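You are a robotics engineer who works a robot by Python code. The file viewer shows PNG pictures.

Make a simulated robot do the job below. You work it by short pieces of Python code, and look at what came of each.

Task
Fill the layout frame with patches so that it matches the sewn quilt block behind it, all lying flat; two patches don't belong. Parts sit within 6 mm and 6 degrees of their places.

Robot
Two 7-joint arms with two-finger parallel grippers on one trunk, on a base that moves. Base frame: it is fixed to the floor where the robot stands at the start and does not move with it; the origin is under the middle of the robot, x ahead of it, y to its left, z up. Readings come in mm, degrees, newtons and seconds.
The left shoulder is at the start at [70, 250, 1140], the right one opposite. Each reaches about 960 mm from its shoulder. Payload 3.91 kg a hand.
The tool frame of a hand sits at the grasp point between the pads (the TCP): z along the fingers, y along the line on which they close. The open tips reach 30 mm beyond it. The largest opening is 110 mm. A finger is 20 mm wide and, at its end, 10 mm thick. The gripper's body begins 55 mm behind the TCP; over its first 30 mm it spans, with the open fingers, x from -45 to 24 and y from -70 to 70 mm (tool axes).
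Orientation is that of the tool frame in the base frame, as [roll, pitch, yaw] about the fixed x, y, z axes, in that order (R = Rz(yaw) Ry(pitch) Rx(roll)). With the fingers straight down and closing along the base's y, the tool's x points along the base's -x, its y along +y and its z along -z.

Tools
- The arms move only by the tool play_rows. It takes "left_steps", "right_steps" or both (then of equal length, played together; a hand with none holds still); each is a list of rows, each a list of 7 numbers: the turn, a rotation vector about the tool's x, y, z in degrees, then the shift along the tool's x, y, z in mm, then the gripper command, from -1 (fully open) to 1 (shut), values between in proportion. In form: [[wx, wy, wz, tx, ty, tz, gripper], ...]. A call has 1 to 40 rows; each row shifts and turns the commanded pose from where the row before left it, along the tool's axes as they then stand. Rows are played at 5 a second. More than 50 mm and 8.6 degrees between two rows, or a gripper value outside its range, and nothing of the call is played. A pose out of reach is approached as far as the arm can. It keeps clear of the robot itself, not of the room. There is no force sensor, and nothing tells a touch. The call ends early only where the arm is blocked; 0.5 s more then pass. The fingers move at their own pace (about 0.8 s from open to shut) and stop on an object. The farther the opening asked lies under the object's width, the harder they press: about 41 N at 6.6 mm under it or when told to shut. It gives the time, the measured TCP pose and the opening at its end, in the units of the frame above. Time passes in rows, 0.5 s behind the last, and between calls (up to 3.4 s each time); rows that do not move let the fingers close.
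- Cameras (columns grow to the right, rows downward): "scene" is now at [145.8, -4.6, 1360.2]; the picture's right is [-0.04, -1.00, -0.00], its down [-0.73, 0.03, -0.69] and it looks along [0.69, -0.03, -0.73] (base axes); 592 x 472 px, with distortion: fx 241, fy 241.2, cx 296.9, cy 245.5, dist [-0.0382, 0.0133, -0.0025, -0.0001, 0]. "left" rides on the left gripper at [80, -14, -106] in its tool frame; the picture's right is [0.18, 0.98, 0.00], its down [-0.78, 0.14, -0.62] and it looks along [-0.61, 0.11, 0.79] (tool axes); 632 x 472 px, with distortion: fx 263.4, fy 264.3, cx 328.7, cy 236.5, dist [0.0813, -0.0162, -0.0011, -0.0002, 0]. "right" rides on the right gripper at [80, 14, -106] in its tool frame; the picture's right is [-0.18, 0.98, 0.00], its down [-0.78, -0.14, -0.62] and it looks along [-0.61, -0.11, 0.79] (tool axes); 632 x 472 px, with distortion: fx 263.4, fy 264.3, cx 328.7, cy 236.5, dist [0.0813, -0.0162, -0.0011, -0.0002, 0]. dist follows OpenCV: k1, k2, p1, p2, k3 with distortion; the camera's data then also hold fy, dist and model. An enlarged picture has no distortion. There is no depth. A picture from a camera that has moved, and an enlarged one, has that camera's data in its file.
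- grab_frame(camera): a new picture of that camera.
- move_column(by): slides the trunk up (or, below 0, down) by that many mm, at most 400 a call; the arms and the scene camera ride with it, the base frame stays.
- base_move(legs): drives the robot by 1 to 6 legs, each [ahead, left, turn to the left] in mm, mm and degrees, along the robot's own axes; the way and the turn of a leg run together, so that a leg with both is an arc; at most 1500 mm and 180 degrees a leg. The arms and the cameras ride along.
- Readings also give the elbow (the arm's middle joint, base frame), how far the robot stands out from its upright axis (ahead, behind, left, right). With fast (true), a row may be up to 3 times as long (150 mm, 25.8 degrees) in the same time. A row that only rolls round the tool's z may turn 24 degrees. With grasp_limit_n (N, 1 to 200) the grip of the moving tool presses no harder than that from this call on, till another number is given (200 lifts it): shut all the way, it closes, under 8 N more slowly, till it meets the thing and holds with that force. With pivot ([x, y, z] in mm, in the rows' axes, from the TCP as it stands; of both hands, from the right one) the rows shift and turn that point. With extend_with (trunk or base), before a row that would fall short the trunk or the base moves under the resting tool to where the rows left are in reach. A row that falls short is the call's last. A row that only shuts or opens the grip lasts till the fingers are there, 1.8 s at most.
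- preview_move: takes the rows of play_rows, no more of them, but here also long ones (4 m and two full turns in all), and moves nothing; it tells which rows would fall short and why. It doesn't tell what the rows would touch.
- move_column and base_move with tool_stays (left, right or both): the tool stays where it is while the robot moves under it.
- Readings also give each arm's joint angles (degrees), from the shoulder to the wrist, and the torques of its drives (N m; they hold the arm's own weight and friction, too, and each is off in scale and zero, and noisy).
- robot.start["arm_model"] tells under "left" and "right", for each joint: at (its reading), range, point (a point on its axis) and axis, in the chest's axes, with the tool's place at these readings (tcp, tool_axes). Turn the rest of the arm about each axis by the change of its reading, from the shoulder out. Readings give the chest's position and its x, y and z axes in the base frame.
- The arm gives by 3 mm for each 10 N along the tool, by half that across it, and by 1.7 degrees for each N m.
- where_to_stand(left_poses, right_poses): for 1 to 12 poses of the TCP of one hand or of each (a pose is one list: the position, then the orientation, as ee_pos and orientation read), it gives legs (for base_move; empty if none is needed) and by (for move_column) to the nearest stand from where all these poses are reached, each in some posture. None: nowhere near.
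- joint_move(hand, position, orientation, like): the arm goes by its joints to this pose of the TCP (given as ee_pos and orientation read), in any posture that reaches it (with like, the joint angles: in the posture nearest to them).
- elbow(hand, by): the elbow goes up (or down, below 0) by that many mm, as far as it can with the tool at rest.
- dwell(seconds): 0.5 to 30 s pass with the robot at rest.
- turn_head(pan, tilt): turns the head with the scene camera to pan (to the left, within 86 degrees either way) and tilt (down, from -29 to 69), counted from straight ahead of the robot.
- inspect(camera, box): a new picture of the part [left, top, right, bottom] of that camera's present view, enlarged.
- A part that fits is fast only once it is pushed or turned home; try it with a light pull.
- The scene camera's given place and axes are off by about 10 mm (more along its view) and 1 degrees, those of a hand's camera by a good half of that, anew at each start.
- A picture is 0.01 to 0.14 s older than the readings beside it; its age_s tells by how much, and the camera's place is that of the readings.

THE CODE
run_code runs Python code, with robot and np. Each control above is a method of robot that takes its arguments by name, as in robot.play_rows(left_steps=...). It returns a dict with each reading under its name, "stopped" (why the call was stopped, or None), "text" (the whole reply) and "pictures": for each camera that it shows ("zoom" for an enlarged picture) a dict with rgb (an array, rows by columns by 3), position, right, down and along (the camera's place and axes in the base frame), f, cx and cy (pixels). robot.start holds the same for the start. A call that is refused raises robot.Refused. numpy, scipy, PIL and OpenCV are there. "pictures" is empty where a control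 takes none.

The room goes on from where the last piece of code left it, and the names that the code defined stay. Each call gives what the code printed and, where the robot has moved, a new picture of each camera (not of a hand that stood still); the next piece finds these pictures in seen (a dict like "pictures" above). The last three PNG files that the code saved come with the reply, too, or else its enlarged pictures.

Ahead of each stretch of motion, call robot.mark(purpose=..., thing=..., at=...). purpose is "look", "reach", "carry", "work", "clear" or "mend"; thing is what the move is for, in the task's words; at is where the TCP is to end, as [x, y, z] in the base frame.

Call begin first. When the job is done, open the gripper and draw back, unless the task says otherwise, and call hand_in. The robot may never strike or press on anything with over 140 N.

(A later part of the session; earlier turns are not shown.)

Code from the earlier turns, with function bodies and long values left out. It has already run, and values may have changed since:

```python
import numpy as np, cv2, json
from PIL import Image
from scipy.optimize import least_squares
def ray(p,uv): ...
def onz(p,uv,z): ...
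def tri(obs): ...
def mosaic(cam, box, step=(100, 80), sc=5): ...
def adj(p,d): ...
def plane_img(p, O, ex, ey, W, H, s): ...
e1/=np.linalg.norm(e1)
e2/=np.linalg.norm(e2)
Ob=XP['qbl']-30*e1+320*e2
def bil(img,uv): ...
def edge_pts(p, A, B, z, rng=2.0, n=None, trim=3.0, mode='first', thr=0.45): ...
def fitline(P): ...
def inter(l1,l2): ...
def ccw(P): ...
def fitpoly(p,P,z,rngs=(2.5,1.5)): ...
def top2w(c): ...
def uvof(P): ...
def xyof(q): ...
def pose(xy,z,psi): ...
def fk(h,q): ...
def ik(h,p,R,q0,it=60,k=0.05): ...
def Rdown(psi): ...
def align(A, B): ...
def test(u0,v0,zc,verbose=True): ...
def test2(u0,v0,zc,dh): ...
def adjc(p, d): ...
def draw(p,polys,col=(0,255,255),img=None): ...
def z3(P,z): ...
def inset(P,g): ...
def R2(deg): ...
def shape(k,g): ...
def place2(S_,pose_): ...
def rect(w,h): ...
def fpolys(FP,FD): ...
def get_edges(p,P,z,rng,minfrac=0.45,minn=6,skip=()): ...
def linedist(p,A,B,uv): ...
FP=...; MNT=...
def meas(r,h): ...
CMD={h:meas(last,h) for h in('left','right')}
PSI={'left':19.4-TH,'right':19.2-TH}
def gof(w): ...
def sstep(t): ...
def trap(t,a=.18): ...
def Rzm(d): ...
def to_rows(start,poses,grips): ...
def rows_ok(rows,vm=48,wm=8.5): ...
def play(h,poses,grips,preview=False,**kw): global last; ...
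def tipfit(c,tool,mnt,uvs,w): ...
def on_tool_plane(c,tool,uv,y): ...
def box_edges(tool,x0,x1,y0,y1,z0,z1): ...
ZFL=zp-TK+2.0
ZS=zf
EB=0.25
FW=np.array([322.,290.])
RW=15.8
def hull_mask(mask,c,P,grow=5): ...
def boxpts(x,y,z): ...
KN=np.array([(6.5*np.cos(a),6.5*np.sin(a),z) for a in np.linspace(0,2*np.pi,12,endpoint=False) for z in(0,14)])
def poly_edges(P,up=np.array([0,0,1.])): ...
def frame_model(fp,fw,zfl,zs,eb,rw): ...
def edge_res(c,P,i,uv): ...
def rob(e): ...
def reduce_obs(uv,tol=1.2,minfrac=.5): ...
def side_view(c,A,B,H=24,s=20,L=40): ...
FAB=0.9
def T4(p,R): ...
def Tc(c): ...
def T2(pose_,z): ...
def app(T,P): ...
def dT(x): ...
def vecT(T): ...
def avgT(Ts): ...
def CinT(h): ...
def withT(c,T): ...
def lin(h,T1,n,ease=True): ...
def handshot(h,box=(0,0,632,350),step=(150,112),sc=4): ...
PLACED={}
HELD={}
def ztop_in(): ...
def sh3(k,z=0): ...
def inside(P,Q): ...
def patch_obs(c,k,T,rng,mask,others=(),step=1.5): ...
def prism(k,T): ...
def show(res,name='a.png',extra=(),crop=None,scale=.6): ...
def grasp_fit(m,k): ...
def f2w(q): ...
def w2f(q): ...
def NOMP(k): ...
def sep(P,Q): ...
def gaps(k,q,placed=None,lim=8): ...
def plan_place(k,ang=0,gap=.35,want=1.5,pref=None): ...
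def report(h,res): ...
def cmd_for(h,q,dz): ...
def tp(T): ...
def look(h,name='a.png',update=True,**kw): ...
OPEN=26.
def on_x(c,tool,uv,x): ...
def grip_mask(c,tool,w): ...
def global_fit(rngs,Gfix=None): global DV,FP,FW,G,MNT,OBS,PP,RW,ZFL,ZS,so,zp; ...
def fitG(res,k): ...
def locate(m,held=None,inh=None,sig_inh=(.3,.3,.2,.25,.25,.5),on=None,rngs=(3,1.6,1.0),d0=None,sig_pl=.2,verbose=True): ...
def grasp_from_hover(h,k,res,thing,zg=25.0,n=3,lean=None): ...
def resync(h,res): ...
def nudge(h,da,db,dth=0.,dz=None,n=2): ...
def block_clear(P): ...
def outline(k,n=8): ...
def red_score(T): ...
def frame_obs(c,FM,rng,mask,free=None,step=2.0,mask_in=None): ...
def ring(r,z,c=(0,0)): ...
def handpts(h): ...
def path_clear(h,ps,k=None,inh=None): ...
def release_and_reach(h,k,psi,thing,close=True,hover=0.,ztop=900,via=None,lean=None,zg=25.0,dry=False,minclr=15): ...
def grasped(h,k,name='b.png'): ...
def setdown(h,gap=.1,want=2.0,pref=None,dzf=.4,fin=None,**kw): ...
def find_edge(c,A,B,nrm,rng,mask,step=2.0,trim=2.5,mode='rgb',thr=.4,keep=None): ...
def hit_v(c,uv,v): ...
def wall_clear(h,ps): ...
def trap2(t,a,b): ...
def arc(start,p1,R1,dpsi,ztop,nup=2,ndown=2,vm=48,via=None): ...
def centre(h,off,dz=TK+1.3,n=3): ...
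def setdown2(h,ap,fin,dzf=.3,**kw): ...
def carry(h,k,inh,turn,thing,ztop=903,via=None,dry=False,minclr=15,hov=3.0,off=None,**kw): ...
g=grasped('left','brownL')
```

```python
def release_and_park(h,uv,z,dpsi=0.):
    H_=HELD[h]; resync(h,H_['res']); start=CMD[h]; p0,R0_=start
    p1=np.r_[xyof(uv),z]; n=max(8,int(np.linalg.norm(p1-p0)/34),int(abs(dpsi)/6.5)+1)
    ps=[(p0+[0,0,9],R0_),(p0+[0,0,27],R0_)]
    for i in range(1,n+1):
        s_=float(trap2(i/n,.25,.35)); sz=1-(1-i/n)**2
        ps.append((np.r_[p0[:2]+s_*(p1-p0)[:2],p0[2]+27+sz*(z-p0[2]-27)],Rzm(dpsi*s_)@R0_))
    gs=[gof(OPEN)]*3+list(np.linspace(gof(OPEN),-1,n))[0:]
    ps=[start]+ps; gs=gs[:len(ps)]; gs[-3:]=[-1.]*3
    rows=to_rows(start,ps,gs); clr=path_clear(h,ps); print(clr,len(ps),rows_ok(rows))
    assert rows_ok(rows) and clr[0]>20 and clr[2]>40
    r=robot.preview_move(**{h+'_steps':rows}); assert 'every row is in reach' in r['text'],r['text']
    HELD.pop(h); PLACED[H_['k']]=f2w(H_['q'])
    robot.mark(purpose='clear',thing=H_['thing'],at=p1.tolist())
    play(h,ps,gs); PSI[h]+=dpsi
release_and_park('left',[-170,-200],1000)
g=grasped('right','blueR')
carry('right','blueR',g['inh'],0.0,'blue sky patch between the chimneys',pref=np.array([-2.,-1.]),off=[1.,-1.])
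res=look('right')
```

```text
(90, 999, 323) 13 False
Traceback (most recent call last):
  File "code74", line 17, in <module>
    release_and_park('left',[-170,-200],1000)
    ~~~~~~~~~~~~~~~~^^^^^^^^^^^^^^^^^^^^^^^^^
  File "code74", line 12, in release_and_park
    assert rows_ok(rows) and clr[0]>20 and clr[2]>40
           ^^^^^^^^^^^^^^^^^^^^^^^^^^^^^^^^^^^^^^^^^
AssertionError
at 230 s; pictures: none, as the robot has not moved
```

```python
def release_and_park(h,uv,z,dpsi=0.):
    H_=HELD[h]; resync(h,H_['res']); start=CMD[h]; p0,R0_=start
    p1=np.r_[xyof(uv),z]
    for n in range(6,36):
        ps=[start,(p0+[0,0,9],R0_),(p0+[0,0,27],R0_)]
        for i in range(1,n+1):
            s_=float(trap2(i/n,.25,.35)); sz=1-(1-i/n)**2
            ps.append((np.r_[p0[:2]+s_*(p1-p0)[:2],p0[2]+27+sz*(z-p0[2]-27)],Rzm(dpsi*s_)@R0_))
        gs=[gof(OPEN)]*3+list(np.maximum(np.linspace(gof(OPEN)-.2,-1.5,n),-1))
        rows=to_rows(start,ps,gs)
        if rows_ok(rows): break
    clr=path_clear(h,ps); print(clr,len(ps))
    assert rows_ok(rows) and clr[0]>20 and clr[2]>40
    r=robot.preview_move(**{h+'_steps':rows}); assert 'every row is in reach' in r['text'],r['text']
    HELD.pop(h); PLACED[H_['k']]=f2w(H_['q'])
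    robot.mark(purpose='clear',thing=H_['thing'],at=p1.tolist())
    play(h,ps,gs); PSI[h]+=dpsi
release_and_park('left',[-170,-200],1000)
g=grasped('right','blueR')
carry('right','blueR',g['inh'],0.0,'blue sky patch between the chimneys',pref=np.array([-2.,-1.]),off=[1.,-1.])
res=look('right')
```

```text
(90, 999, 323) 14
left 14 rows t 233.2 pos [529.4 192.2 999.2] err [ 0.62  2.19 -0.8 ] [-0.39  0.21  0.1 ] w 110.2 q [93.2, 55.8, -83.8, 130.0, -82.7, 95.1, -51.8] elbow [301.8, 483.7, 1150.5] chest [198.2, -156.1, 1137.1]
 tool seen-read [ 0.19 -0.84 -0.35  0.01 -0.03 -0.26] sd [0.44 0.5  0.18] edges 7 rms px 0.1 bad []
 held blueR d [ 0.26 -0.29 -0.35 -0.03  0.02 -0.12] sd [0.06 0.1  0.15 0.14 0.13 0.1 ] in tool [-1.22 -0.35 22.9 ] edges [(0, 118), (1, 39), (2, 46), (3, 58)]
carry blueR 18 rows, clearances (115, 111, 222) 256 
right 18 rows t 237.9 pos [ 784.3 -115.4  876.1] err [-1.19  0.07  2.75] [ 0.39 -0.2   0.13] w 11.3 q [73.2, 38.1, -77.8, 103.8, -102.6, 93.7, -92.6] elbow [716.5, -485.0, 1044.2] chest [199.5, -153.9, 1133.8]
 tool seen-read [-1.57 -0.85 -0.1   0.05  0.03 -0.09] sd [0.12 0.16 0.09] edges 21 rms px 0.62 bad [('F', 'fo', 1, [2.2, 1.6])]
 held blueR d [-0.01  0.05 -0.13 -0.    0.07  0.  ] sd [0.06 0.09 0.13 0.19 0.17 0.11] in tool [-1.27 -0.32 23.04] edges [(0, 118), (1, 39), (2, 46), (3, 58)]
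  seen-cmd (frame axes) [0.95 0.05 2.83] yaw 0.22
  blueR off nominal [ 1.82 -0.79  0.23] height 12.9 corners [13.1 12.5 12.7 13.3] gaps {'N': 1.75, 'green': 2.42, 'brownL': 4.18}
at 238 s; pictures: scene, right, left, b.png, a.png
```

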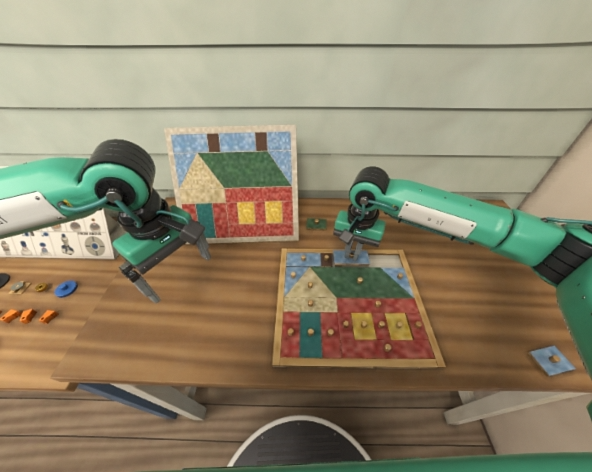

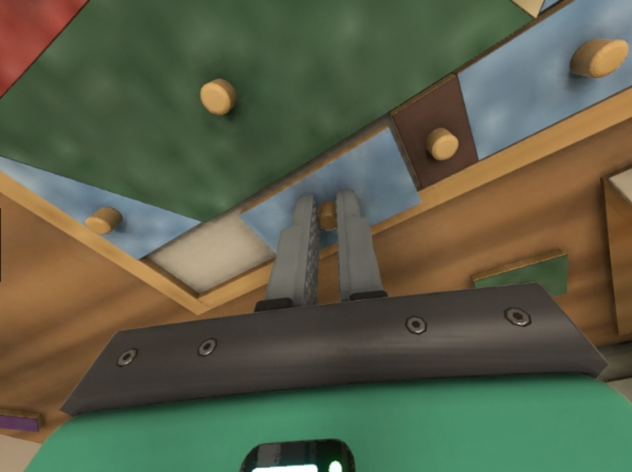

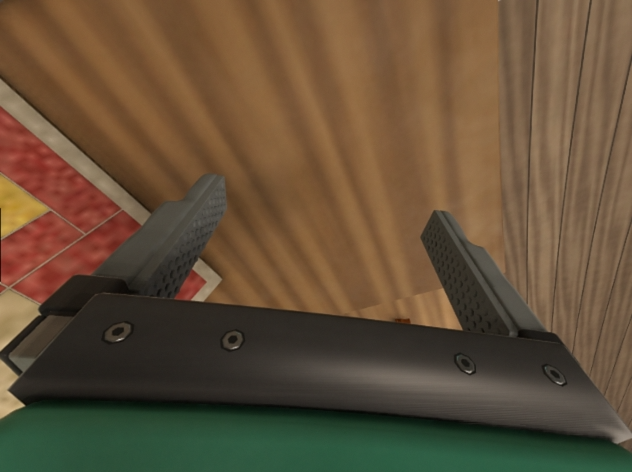

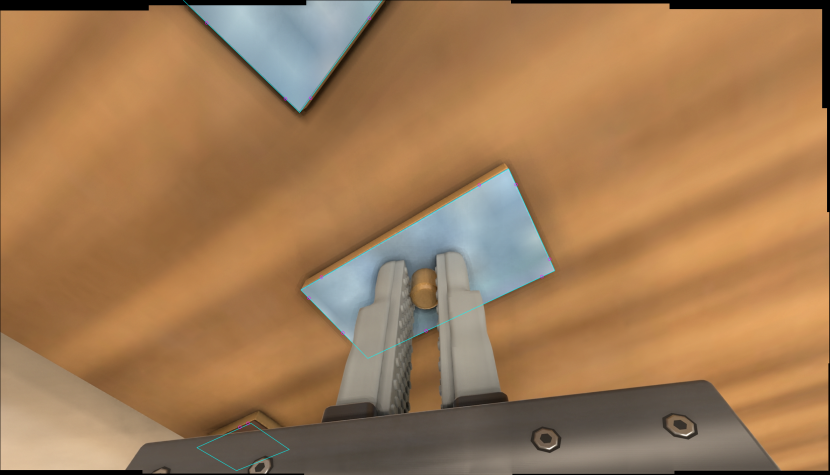

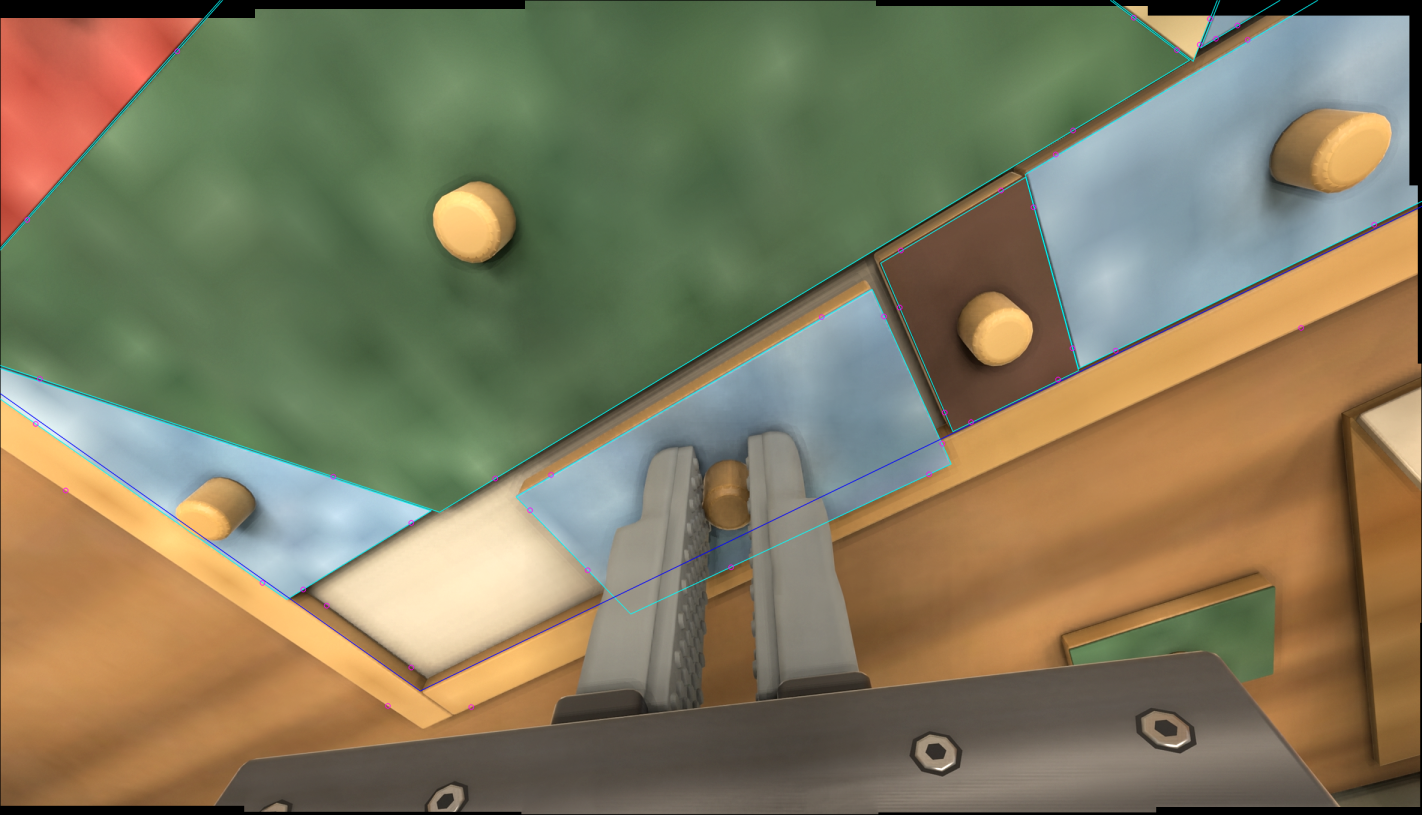

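```python
res=setdown2('right',[1.0,-1.05],[-2.9,-1.1],dzf=-.1,sig_pl=.25)
```

```text
approach gaps {'N': 2.2, 'green': 2.22, 'brownL': 3.42} final gaps {'N': 2.25, 'green': 2.18, 'brownL': -0.48}
right 6 rows t 239.2 pos [ 784.2 -112.   864.1] err [ 0.27 -1.07  3.77] [ 0.02  0.02 -0.14] w 11.3 q [72.5, 37.0, -78.6, 102.7, -103.3, 93.6, -92.0] elbow [713.9, -478.2, 1038.9] chest [199.7, -154.4, 1133.8]
 tool seen-read [-0.36 -0.08 -0.12  0.05  0.11 -0.07] sd [0.13 0.17 0.09] edges 20 rms px 0.68 bad [('F', 'fo', 1, [2.5, 1.6])]
 held blueR d [-0.    0.04 -0.09  0.04  0.11  0.06] sd [0.06 0.08 0.13 0.19 0.17 0.11] in tool [-1.26 -0.33 23.  ] edges [(0, 118), (1, 39), (2, 46), (3, 58)]
  seen-cmd (frame axes) [1.31 0.27 3.89] yaw -0.07
  blueR off nominal [-2.36 -1.1  -0.24] height 0.97 corners [0.9 1.3 1.  0.6] gaps {'N': 2.05, 'green': 1.98, 'brownL': 0.18}
at 239 s; pictures: scene, right, a.png
```

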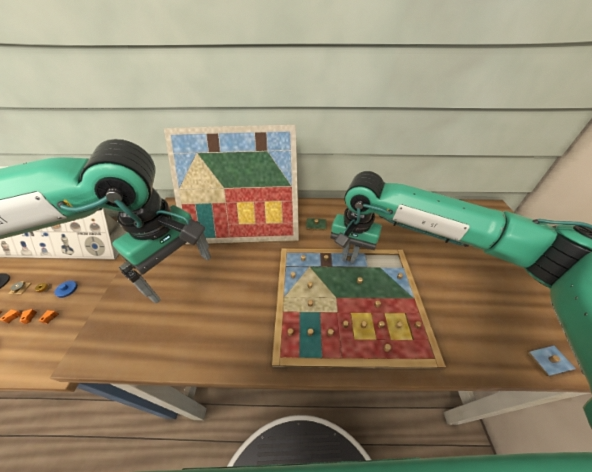

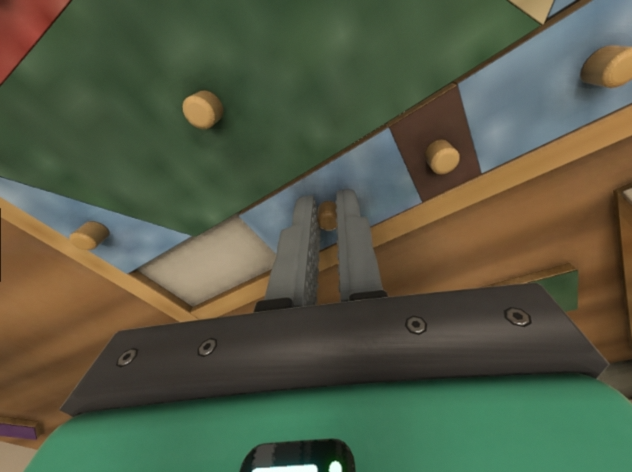

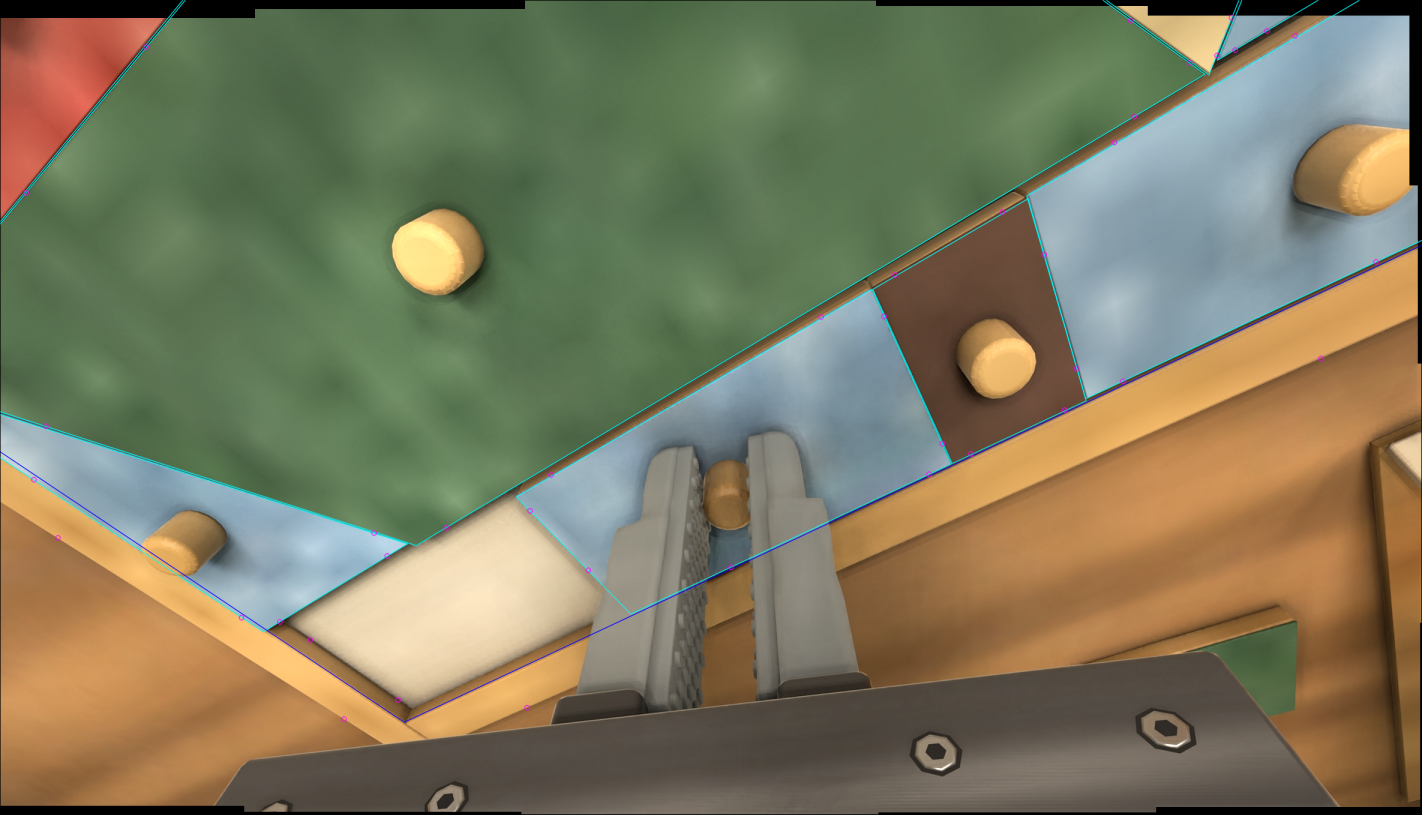

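```python
release_and_reach('right','brownR',-75,'brown chimney patch, right',zg=29.0)
g=grasped('right','brownR')
assert g['inh'][2,3]<28.5
carry('right','brownR',g['inh'],90.1,'brown chimney patch, right',pref=np.array([-2.8,-1.]),off=[.5,-1.5],hov=2.)
res=look('right',sig_inh=(.15,.15,.2,.25,.25,.3))
```

```text
reach brownR 21 rows, clearances (111, 999, 220) 
right 3 rows t 240.5 pos [ 784.5 -112.5  886.5] err [-0.05 -0.39  0.58] [-0.17  0.13 -0.23] w 26.3 q [74.2, 37.2, -77.5, 103.4, -101.4, 95.5, -91.6] elbow [720.4, -474.7, 1046.6] chest [199.5, -153.8, 1133.8]
right 21 rows t 246.5 pos [ 834.  -696.2  861.4] err [-0.49  1.63 -2.83] [0.26 0.16 0.33] w 11.5 q [57.1, 93.2, -72.0, 85.2, -86.7, 75.3, -110.3] elbow [475.8, -747.4, 1146.4] chest [198.7, -155.4, 1137.6]
 tool seen-read [ 0.01 -0.   -0.42 -0.    0.03 -0.  ] sd [1.2 1.2 0.3] edges 4 rms px 0.4 bad []
 held brownR d [-0.86  1.68 -0.43 -0.04 -0.01 -0.07] sd [0.11 0.16 0.29 0.15 0.16 0.34] in tool [ 0.06 -0.37 26.6 ] edges [(0, 11), (1, 13), (2, 38), (3, 17)]
carry brownR 19 rows, clearances (162, 201, 313) 256 
right 19 rows t 251.2 pos [ 803.9 -176.8  876.8] err [ 0.18 -0.31  0.75] [0.13 0.16 0.06] w 11.5 q [71.3, 45.7, -76.5, 105.2, -102.3, 93.2, -135.0] elbow [696.5, -537.8, 1052.7] chest [199.3, -154.0, 1142.1]
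 tool seen-read [ 0.72  0.01 -0.3   0.07 -0.02  0.1 ] sd [0.13 0.14 0.13] edges 20 rms px 0.58 bad []
 held brownR d [-0.03  0.05  0.07  0.   -0.02 -0.04] sd [0.07 0.09 0.15 0.19 0.24 0.21] in tool [ 0.12 -0.39 26.53] edges [(0, 11), (1, 13), (2, 38), (3, 22)]
  placed ones seen off by {'brownL': [0.01, 0.24, 0.01], 'blueR': [0.17, -0.43, 0.08]}
  seen-cmd (frame axes) [ 0.54 -0.6   1.06] yaw -0.04
  brownR off nominal [ 1.02 -2.19 -0.08] height 10.34 corners [10.3 10.3 10.4 10.3] gaps {'N': 3.32, 'green': 1.17, 'triR': 2.7, 'blueR': 3.86}
at 251 s; pictures: scene, right, b.png, a.png
```

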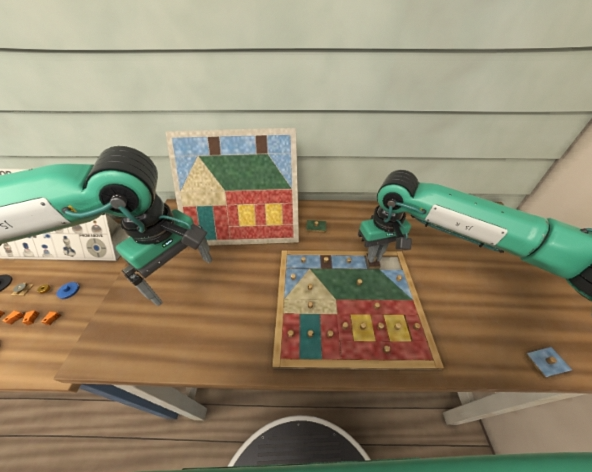

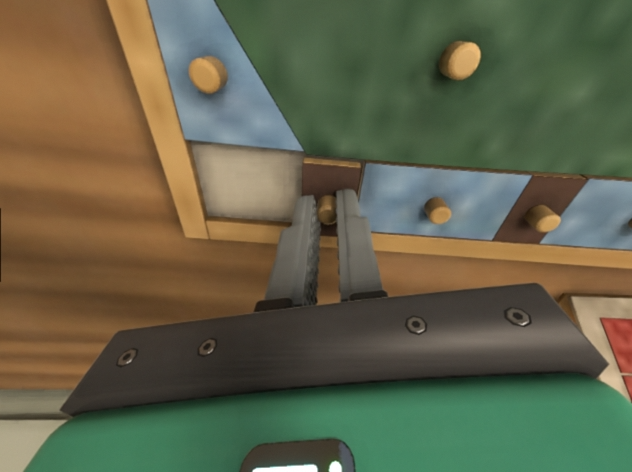

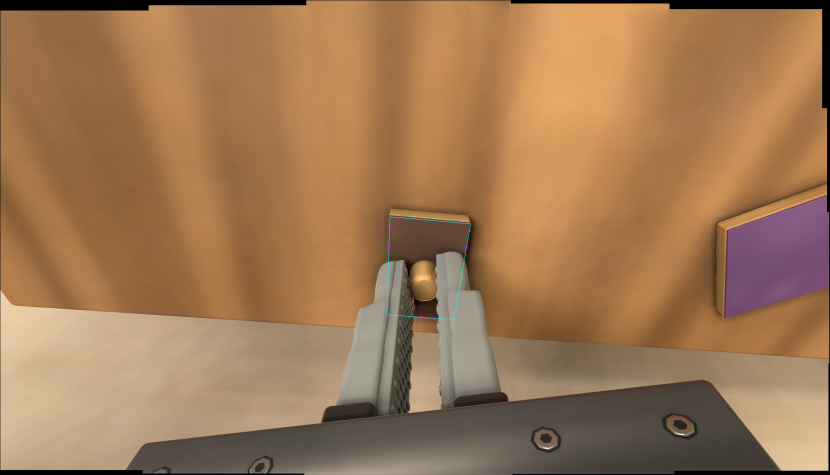

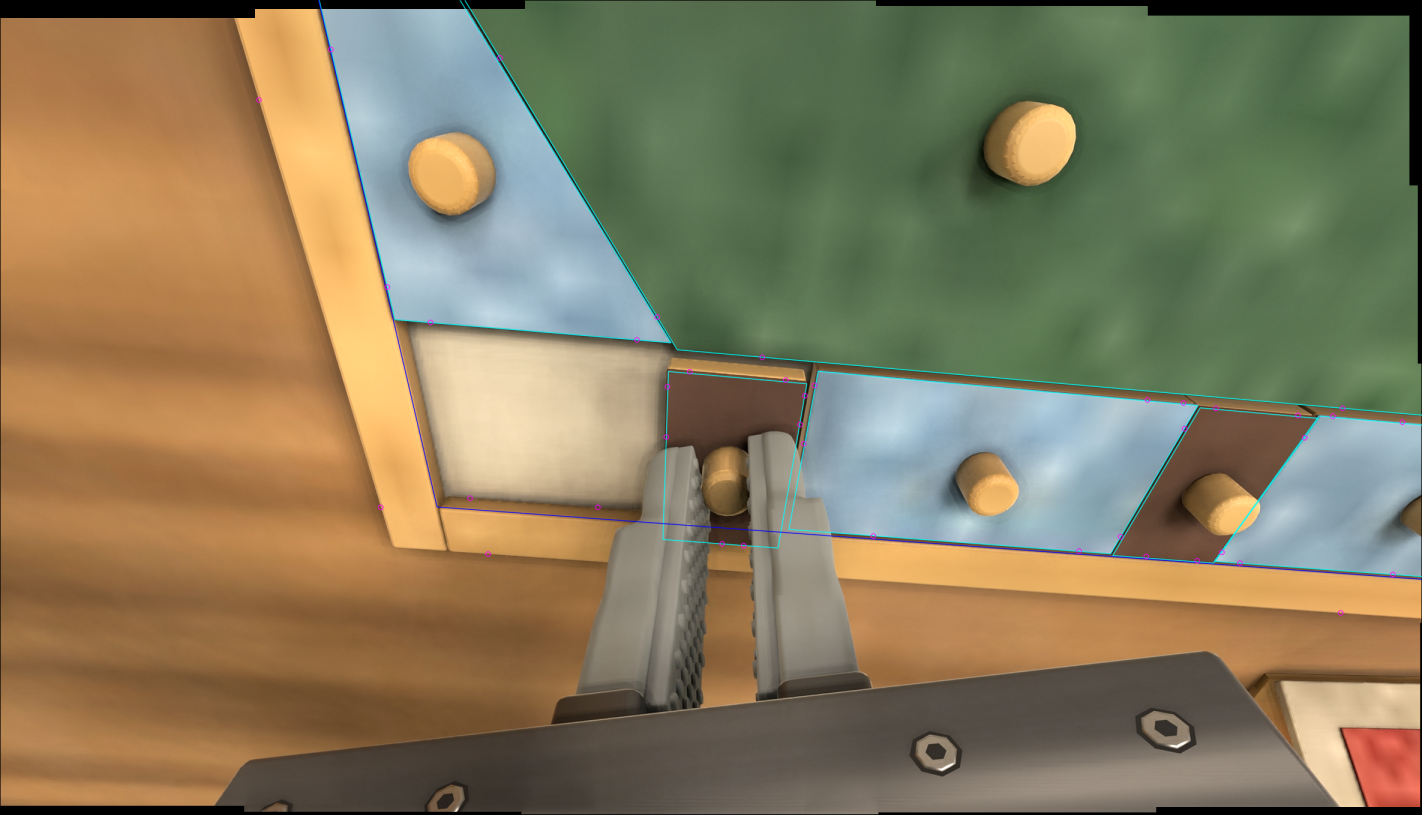

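```python
res=setdown2('right',[.3,-1.1],[-3.3,-1.1],dzf=-.3,sig_pl=.25,sig_inh=(.15,.15,.2,.25,.25,.3))
```

```text
approach gaps {'N': 2.25, 'green': 2.29, 'triR': 3.82, 'blueR': 3.1} final gaps {'N': 2.25, 'green': 2.29, 'triR': 4.62, 'blueR': -0.5}
right 6 rows t 252.7 pos [ 802.4 -174.3  865.3] err [-1.13 -2.31 -0.1 ] [ 0.24  0.27 -0.02] w 11.5 q [70.6, 45.1, -77.0, 104.7, -103.2, 92.4, -134.9] elbow [697.3, -530.0, 1048.7] chest [199.3, -154.0, 1142.2]
 tool seen-read [-0.67  0.23 -1.07  0.02 -0.07  0.1 ] sd [0.13 0.16 0.13] edges 18 rms px 0.24 bad []
 held brownR d [-0.05  0.07 -0.01  0.1  -0.    0.04] sd [0.07 0.09 0.15 0.19 0.24 0.21] in tool [ 0.14 -0.4  26.61] edges [(0, 11), (1, 13), (2, 38), (3, 22)]
  seen-cmd (frame axes) [ 1.49 -1.14  0.97] yaw -0.12
  brownR off nominal [-2.4  -1.66 -0.01] height -0.49 corners [-0.6 -0.5 -0.4 -0.5] gaps {'N': 2.81, 'green': 1.71, 'triR': 3.74, 'blueR': 0.39}
at 253 s; pictures: scene, right, a.png
```

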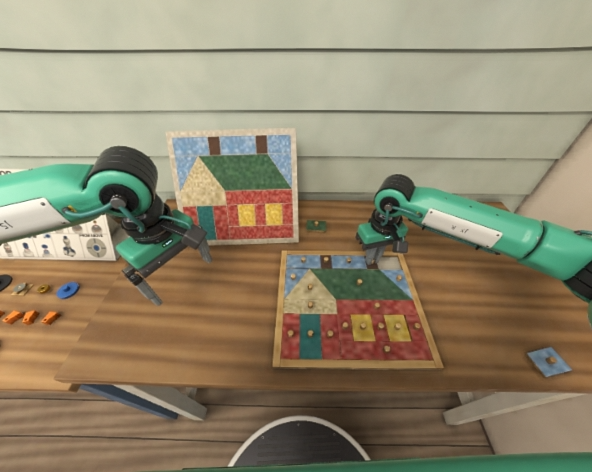

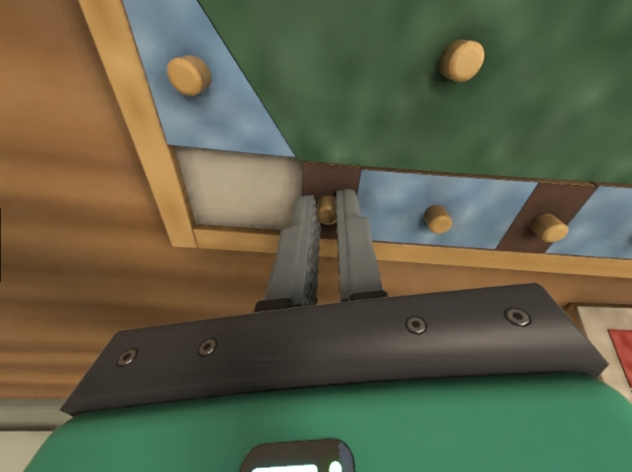

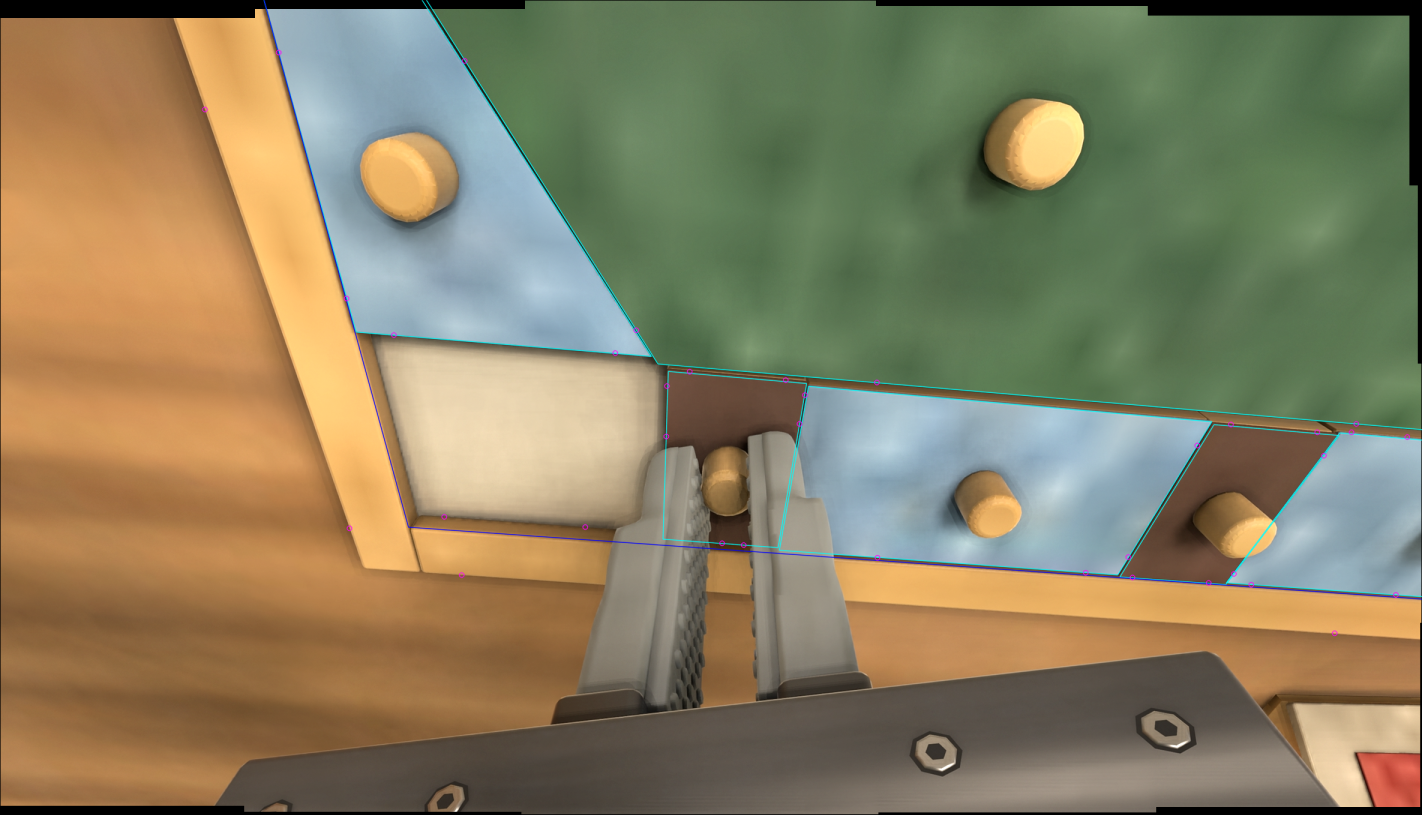

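```python
release_and_reach('right','blueS',-3,'small blue sky patch, far right',zg=27.8)
g=grasped('right','blueS')
assert g['inh'][2,3]<28.5
carry('right','blueS',g['inh'],-12.4,'small blue sky patch, far right',pref=np.array([-1.1,-1.3]),off=[-1.6,-1.6],hov=1.5)
res=look('right',sig_inh=(.2,.2,.2,.25,.25,.3))
```

```text
reach blueS 17 rows, clearances (159, 999, 310) 
right 3 rows t 254.1 pos [ 803.5 -173.4  887.4] err [0.64 0.34 0.64] [ 0.24  0.27 -0.02] w 26.4 q [72.1, 45.2, -76.1, 105.2, -101.6, 94.2, -134.5] elbow [702.2, -529.7, 1055.0] chest [199.3, -154.0, 1142.1]
right 17 rows t 258.7 pos [ 640.5 -562.1  864.1] err [0.05 0.73 1.07] [ 0.15  0.24 -0.07] w 11.5 q [62.2, 111.1, -85.7, 129.9, -96.5, 67.0, -153.4] elbow [366.2, -764.7, 1200.0] chest [198.9, -155.6, 1140.0]
 tool seen-read [-0.01 -0.01  1.13 -0.01 -0.   -0.  ] sd [1.2  1.2  0.22] edges 4 rms px 0.19 bad []
 held blueS d [ 0.5   0.68  1.15 -0.01 -0.01  0.15] sd [0.07 0.11 0.2  0.14 0.15 0.13] in tool [-0.67 -0.3  27.72] edges [(0, 78), (1, 25), (2, 25), (3, 58)]
carry blueS 16 rows, clearances (213, 230, 324) 257 
right 16 rows t 262.2 pos [ 815.  -218.9  876.9] err [-0.76  1.96  0.24] [-0.01  0.1  -0.13] w 11.5 q [70.6, 51.1, -75.2, 106.0, -101.6, 92.6, -108.3] elbow [680.1, -569.4, 1056.9] chest [200.4, -153.5, 1139.3]
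 tool seen-read [-0.49 -1.32 -0.53  0.04 -0.01 -0.02] sd [0.19 0.16 0.22] edges 13 rms px 0.26 bad []
 held blueS d [-0.01 -0.01 -0.07 -0.04  0.05  0.  ] sd [0.06 0.08 0.14 0.19 0.2  0.13] in tool [-0.66 -0.29 27.79] edges [(0, 78), (1, 25), (2, 25), (3, 55)]
  placed ones seen off by {'brownR': [-0.34, -0.09, 0.01]}
  seen-cmd (frame axes) [-0.68 -0.07  0.76] yaw -0.11
  blueS off nominal [-2.28 -1.73 -0.11] height 9.39 corners [9.5 9.4 9.3 9.4] gaps {'E': 3.26, 'N': 2.82, 'green': 1.64, 'triR': 2.78, 'brownR': 1.04}
at 262 s; pictures: scene, right, b.png, a.png
```

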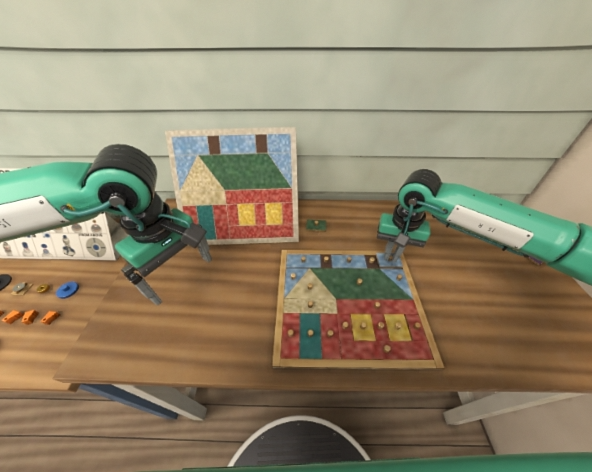

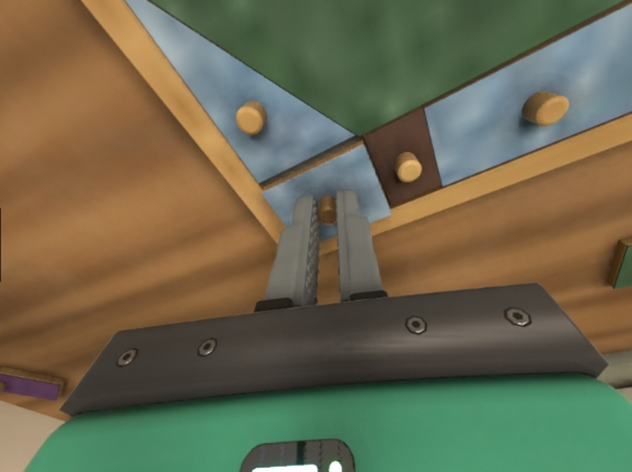

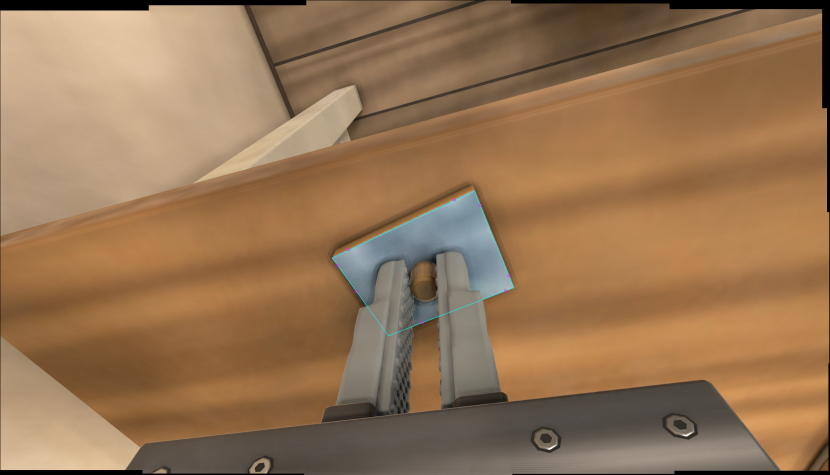

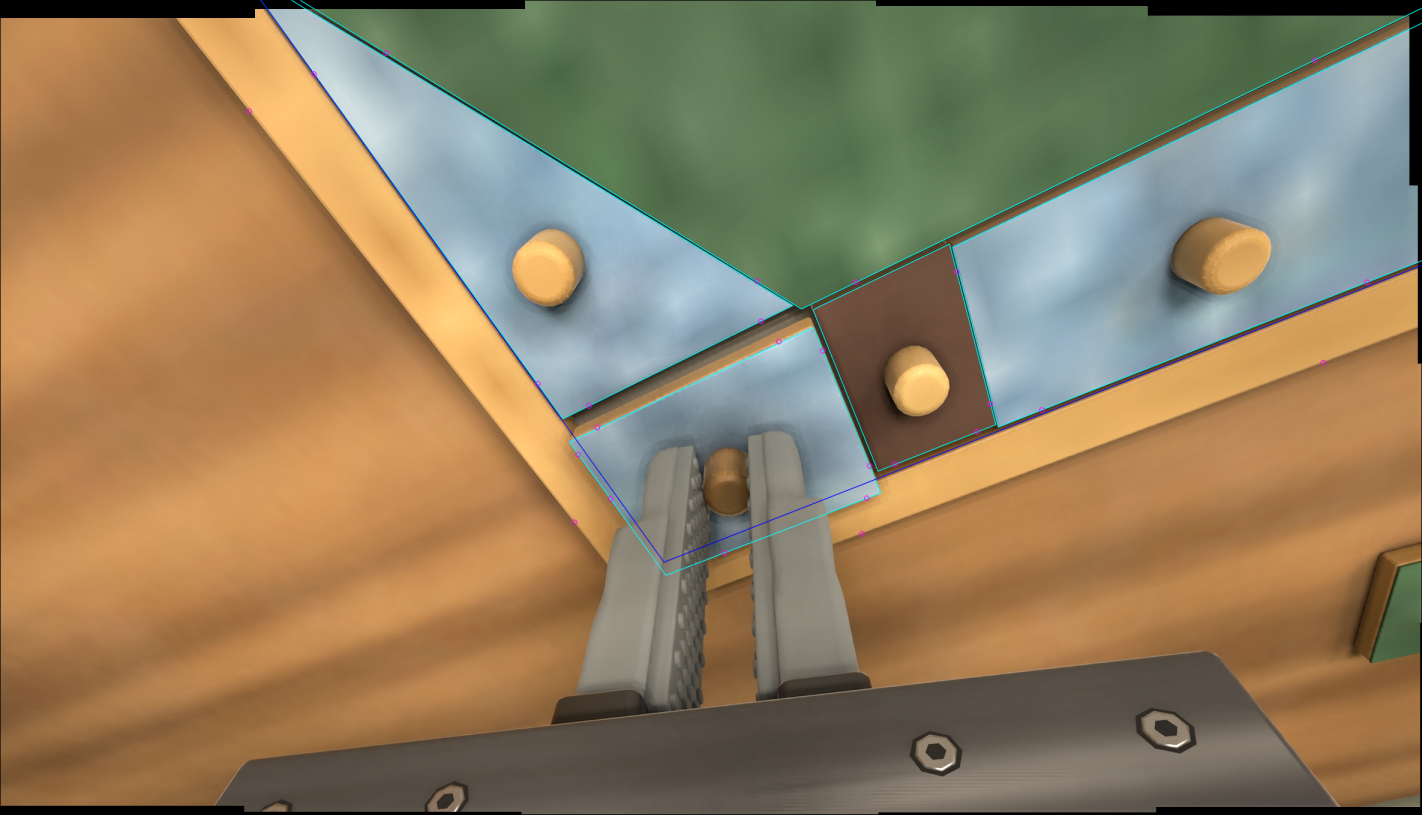

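```python
H_=HELD['right']; ap=np.r_[NOMP('blueS')[:2]+[-1.45,-1.3],H_['ang']]; print(gaps('blueS',ap))
play('right',[tp(cmd_for('right',ap,dz)) for dz in(8.4,5.8,2.8,.7,-.2)],[1.]*5)
res=look('right',rngs=(2.2,1.4,1.0),sig_inh=(.3,.3,.3,.4,.4,.4))
```

```text
{'E': 2.48, 'N': 2.45, 'green': 2.01, 'triR': 3.26, 'brownR': 1.92}
right 5 rows t 263.3 pos [ 815.6 -220.4  868.6] err [-0.75  1.13  1.52] [ 0.08  0.24 -0.23] w 11.5 q [69.8, 51.1, -75.5, 105.7, -102.3, 91.7, -108.6] elbow [679.0, -566.2, 1049.4] chest [200.4, -153.5, 1139.4]
 tool seen-read [-0.35 -0.47  0.38  0.05 -0.01 -0.03] sd [0.22 0.16 0.21] edges 13 rms px 0.2 bad []
 held blueS d [ 0.05 -0.03  0.06  0.03 -0.03  0.07] sd [0.06 0.1  0.17 0.24 0.28 0.14] in tool [-0.65 -0.35 27.65] edges [(0, 78), (1, 25), (2, 25), (3, 58)]
  seen-cmd (frame axes) [-0.75 -0.19  1.14] yaw -0.2
  blueS off nominal [-1.52 -1.49 -0.03] height 0.31 corners [0.4 0.3 0.3 0.3] gaps {'E': 2.53, 'N': 2.62, 'green': 1.88, 'triR': 3.07, 'brownR': 1.86}
at 263 s; pictures: scene, right, a.png
```

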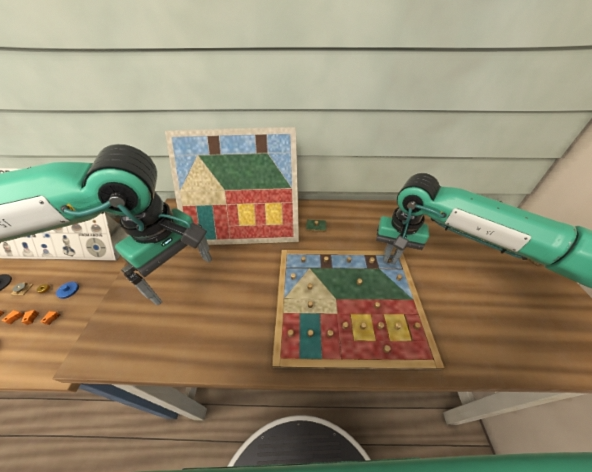

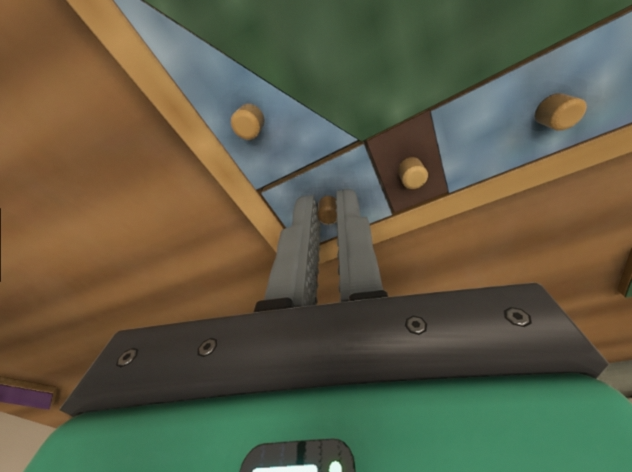

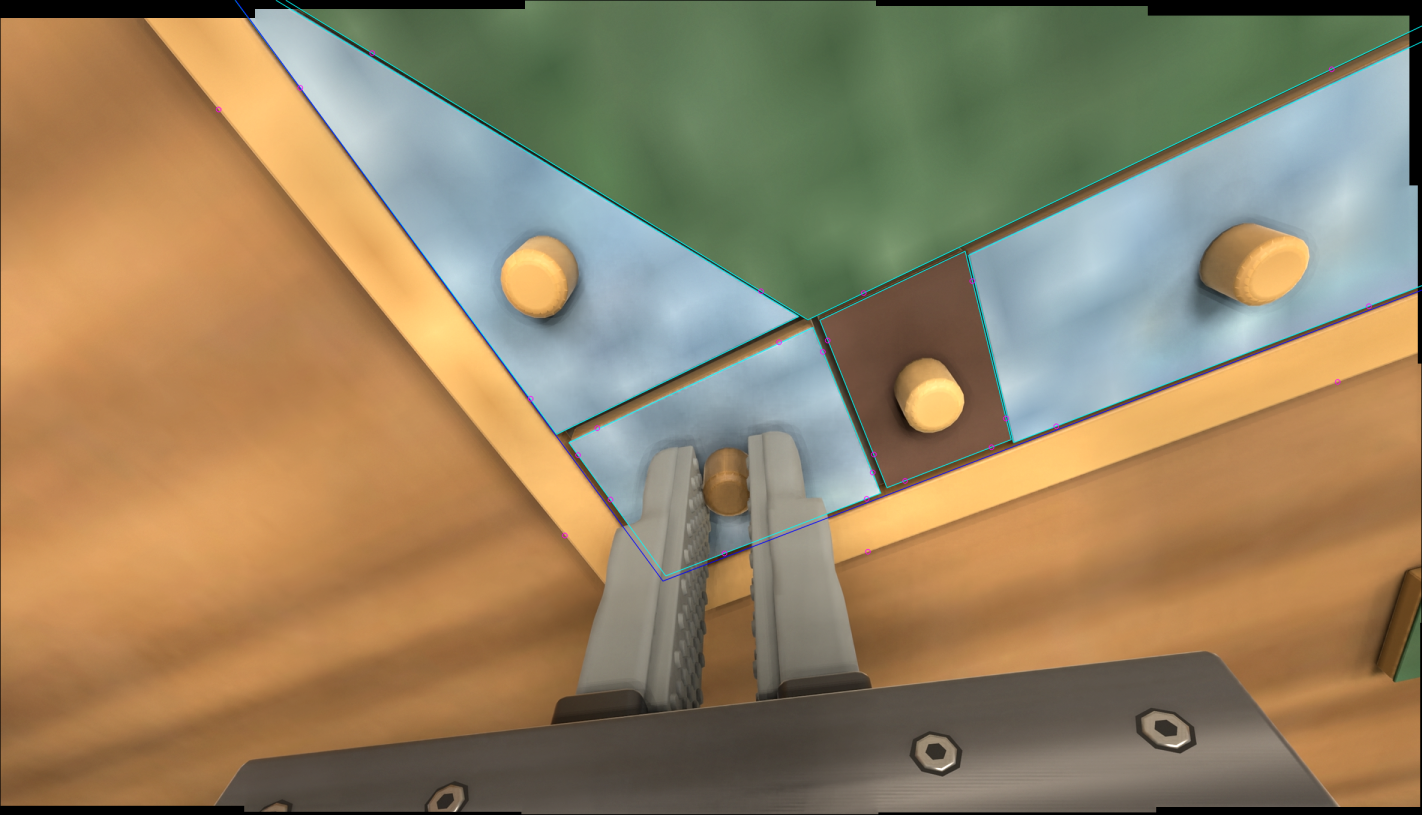

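```python
release_and_park('right',[480,-220],1020)
SF=mosaic('scene',[150,110,560,385],step=(98,78),sc=6); SF['_f']=SF['rgb'].astype(np.float32)
c0=adjc(SF,MNT['scene']); d=np.zeros(6); FM=frame_model(FP,FW,ZFL,ZS,EB,RW); PL={k:v.copy() for k,v in PLACED.items()}; ks=list(PL)
x=np.zeros(6+3*len(ks))
for rng in(2.5,1.5):
    c=adjc(c0,x[:6]); mk=np.zeros(SF['rgb'].shape[:2],np.uint8); Ts={k:T2(PL[k]+x[6+3*j:9+3*j],ztop_in()) for j,k in enumerate(ks)}
    for k in ks: hull_mask(mk,c,app(Ts[k],KN),3)
    ob=[('F',*o) for o in frame_obs(c,FM,rng,mk) if o[0]!='fb']
    for k in ks: ob+=patch_obs(c,k,Ts[k],rng,mk,[app(Ts[j],sh3(j)) for j in ks if j!=k])
    O=[(k,lv,i,*q) for k,lv,i,uv in ob for q in [reduce_obs(uv,tol=.8)] if q]
    def f(x):
        c=adjc(c0,x[:6]); r=[x[:6]/[2,2,2,.3,.3,.3],x[6:]/1.5]
        for k,lv,i,uv,n in O:
            P=FM[lv] if k=='F' else app(T2(PL[k]+x[6+3*ks.index(k):9+3*ks.index(k)],ztop_in()),sh3(k,-FAB if lv=='low' else 0))
            r.append(rob(edge_res(c,P,i,uv)/.7)*1.4)
        return np.concatenate(r)
    x=least_squares(f,x,max_nfev=15).x
c=adjc(c0,x[:6]); print('camera',x[:6].round(2),len(O),'edges')
for j,k in enumerate(ks):
    o=[]
    for P in(PL[k],PL[k]+x[6+3*j:9+3*j]):
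        q=w2f(P)-NOMP(k); q[2]=(q[2]+90)%180-90; o.append(q)
    print(k.ljust(7),'hand cams',o[0].round(1),' scene',o[1].round(1),' dist %.1f'%np.hypot(*o[1][:2]))
Uf=np.r_[R2(FP[2])@[1,0],0]; Vf=np.r_[R2(FP[2])@[0,1],0]
top=plane_img(c,np.r_[FP[:2],ztop_in()]-190*Uf+175*Vf,Uf,-Vf,380,350,2.5)
blk=plane_img(c,Ob+[0,0,0],e1,-e2,380,350,2.5)
Image.fromarray(np.hstack([blk,top])).save('a.png')
Image.fromarray(cv2.resize(SF['rgb'],None,fx=.7,fy=.7,interpolation=cv2.INTER_AREA)).save('b.png')
```

```text
(211, 999, 324) 12
right 12 rows t 266.4 pos [ 691.5 -439.4 1019.7] err [-0.65  0.04 -0.3 ] [0.28 0.25 0.17] w 110.0 q [75.4, 91.4, -62.5, 130.4, -80.9, 99.2, -121.9] elbow [485.9, -742.8, 1147.9] chest [198.3, -156.2, 1139.8]
camera [-0.61  0.2  -0.13 -0.02  0.03 -0.06] 58 edges
medL    hand cams [-0.5 -0.5  0.2]  scene [-0.8 -0.8 -0. ]  dist 1.1
teal    hand cams [-1.2 -0.5  0.1]  scene [-1.4 -0.7  0.1]  dist 1.5
medB    hand cams [-1.7 -0.6  0.1]  scene [-1.9 -0.5  0.1]  dist 2.0
longL   hand cams [-0.8 -0.6 -0.1]  scene [-0.8 -0.8  0.1]  dist 1.1
smallL  hand cams [-2.1 -0.6 -0.1]  scene [-2.3 -1.6 -0.1]  dist 2.8
yelL    hand cams [-1.8 -0.4 -0. ]  scene [-2.  -1.4  0. ]  dist 2.4
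smallB  hand cams [-2.3 -0.4  0. ]  scene [-2.1 -1.5 -0. ]  dist 2.5
yelB    hand cams [-3.  -1.2 -0. ]  scene [-3.  -1.4  0. ]  dist 3.3
smallR  hand cams [-0.4 -1.2 -0.1]  scene [-0.6 -1.6 -0. ]  dist 1.6
strip   hand cams [-0.1 -0.9  0.1]  scene [-0.4 -1.6 -0. ]  dist 1.7
longR   hand cams [-0.4 -1.6  0.1]  scene [-0.5 -1.6  0.2]  dist 1.6
gable   hand cams [-0.  -1.7 -0. ]  scene [-0.1 -2.   0. ]  dist 2.0
green   hand cams [-0.3 -2.5  0.1]  scene [ 0.3 -2.7  0.1]  dist 2.7
triB    hand cams [-0.6 -3.3 -0.2]  scene [-0.7 -3.6 -0.1]  dist 3.7
triR    hand cams [ 0.1 -3.7  0.3]  scene [-0.  -3.8  0.2]  dist 3.8
blueB   hand cams [-0.6 -0.9  0. ]  scene [-0.8 -1.3  0. ]  dist 1.6
brownL  hand cams [-1.9 -0.3 -0.1]  scene [-1.  -0.  -0.1]  dist 1.0
blueR   hand cams [-1.9 -1.  -0.1]  scene [-1.9 -1.3 -0. ]  dist 2.3
brownR  hand cams [-2.4 -2.1  0. ]  scene [-0.3 -0.1 -0.1]  dist 0.3
blueS   hand cams [-1.5 -1.5 -0. ]  scene [-1.1 -1.5  0. ]  dist 1.9
at 266 s; pictures: scene, right, a.png, b.png
```

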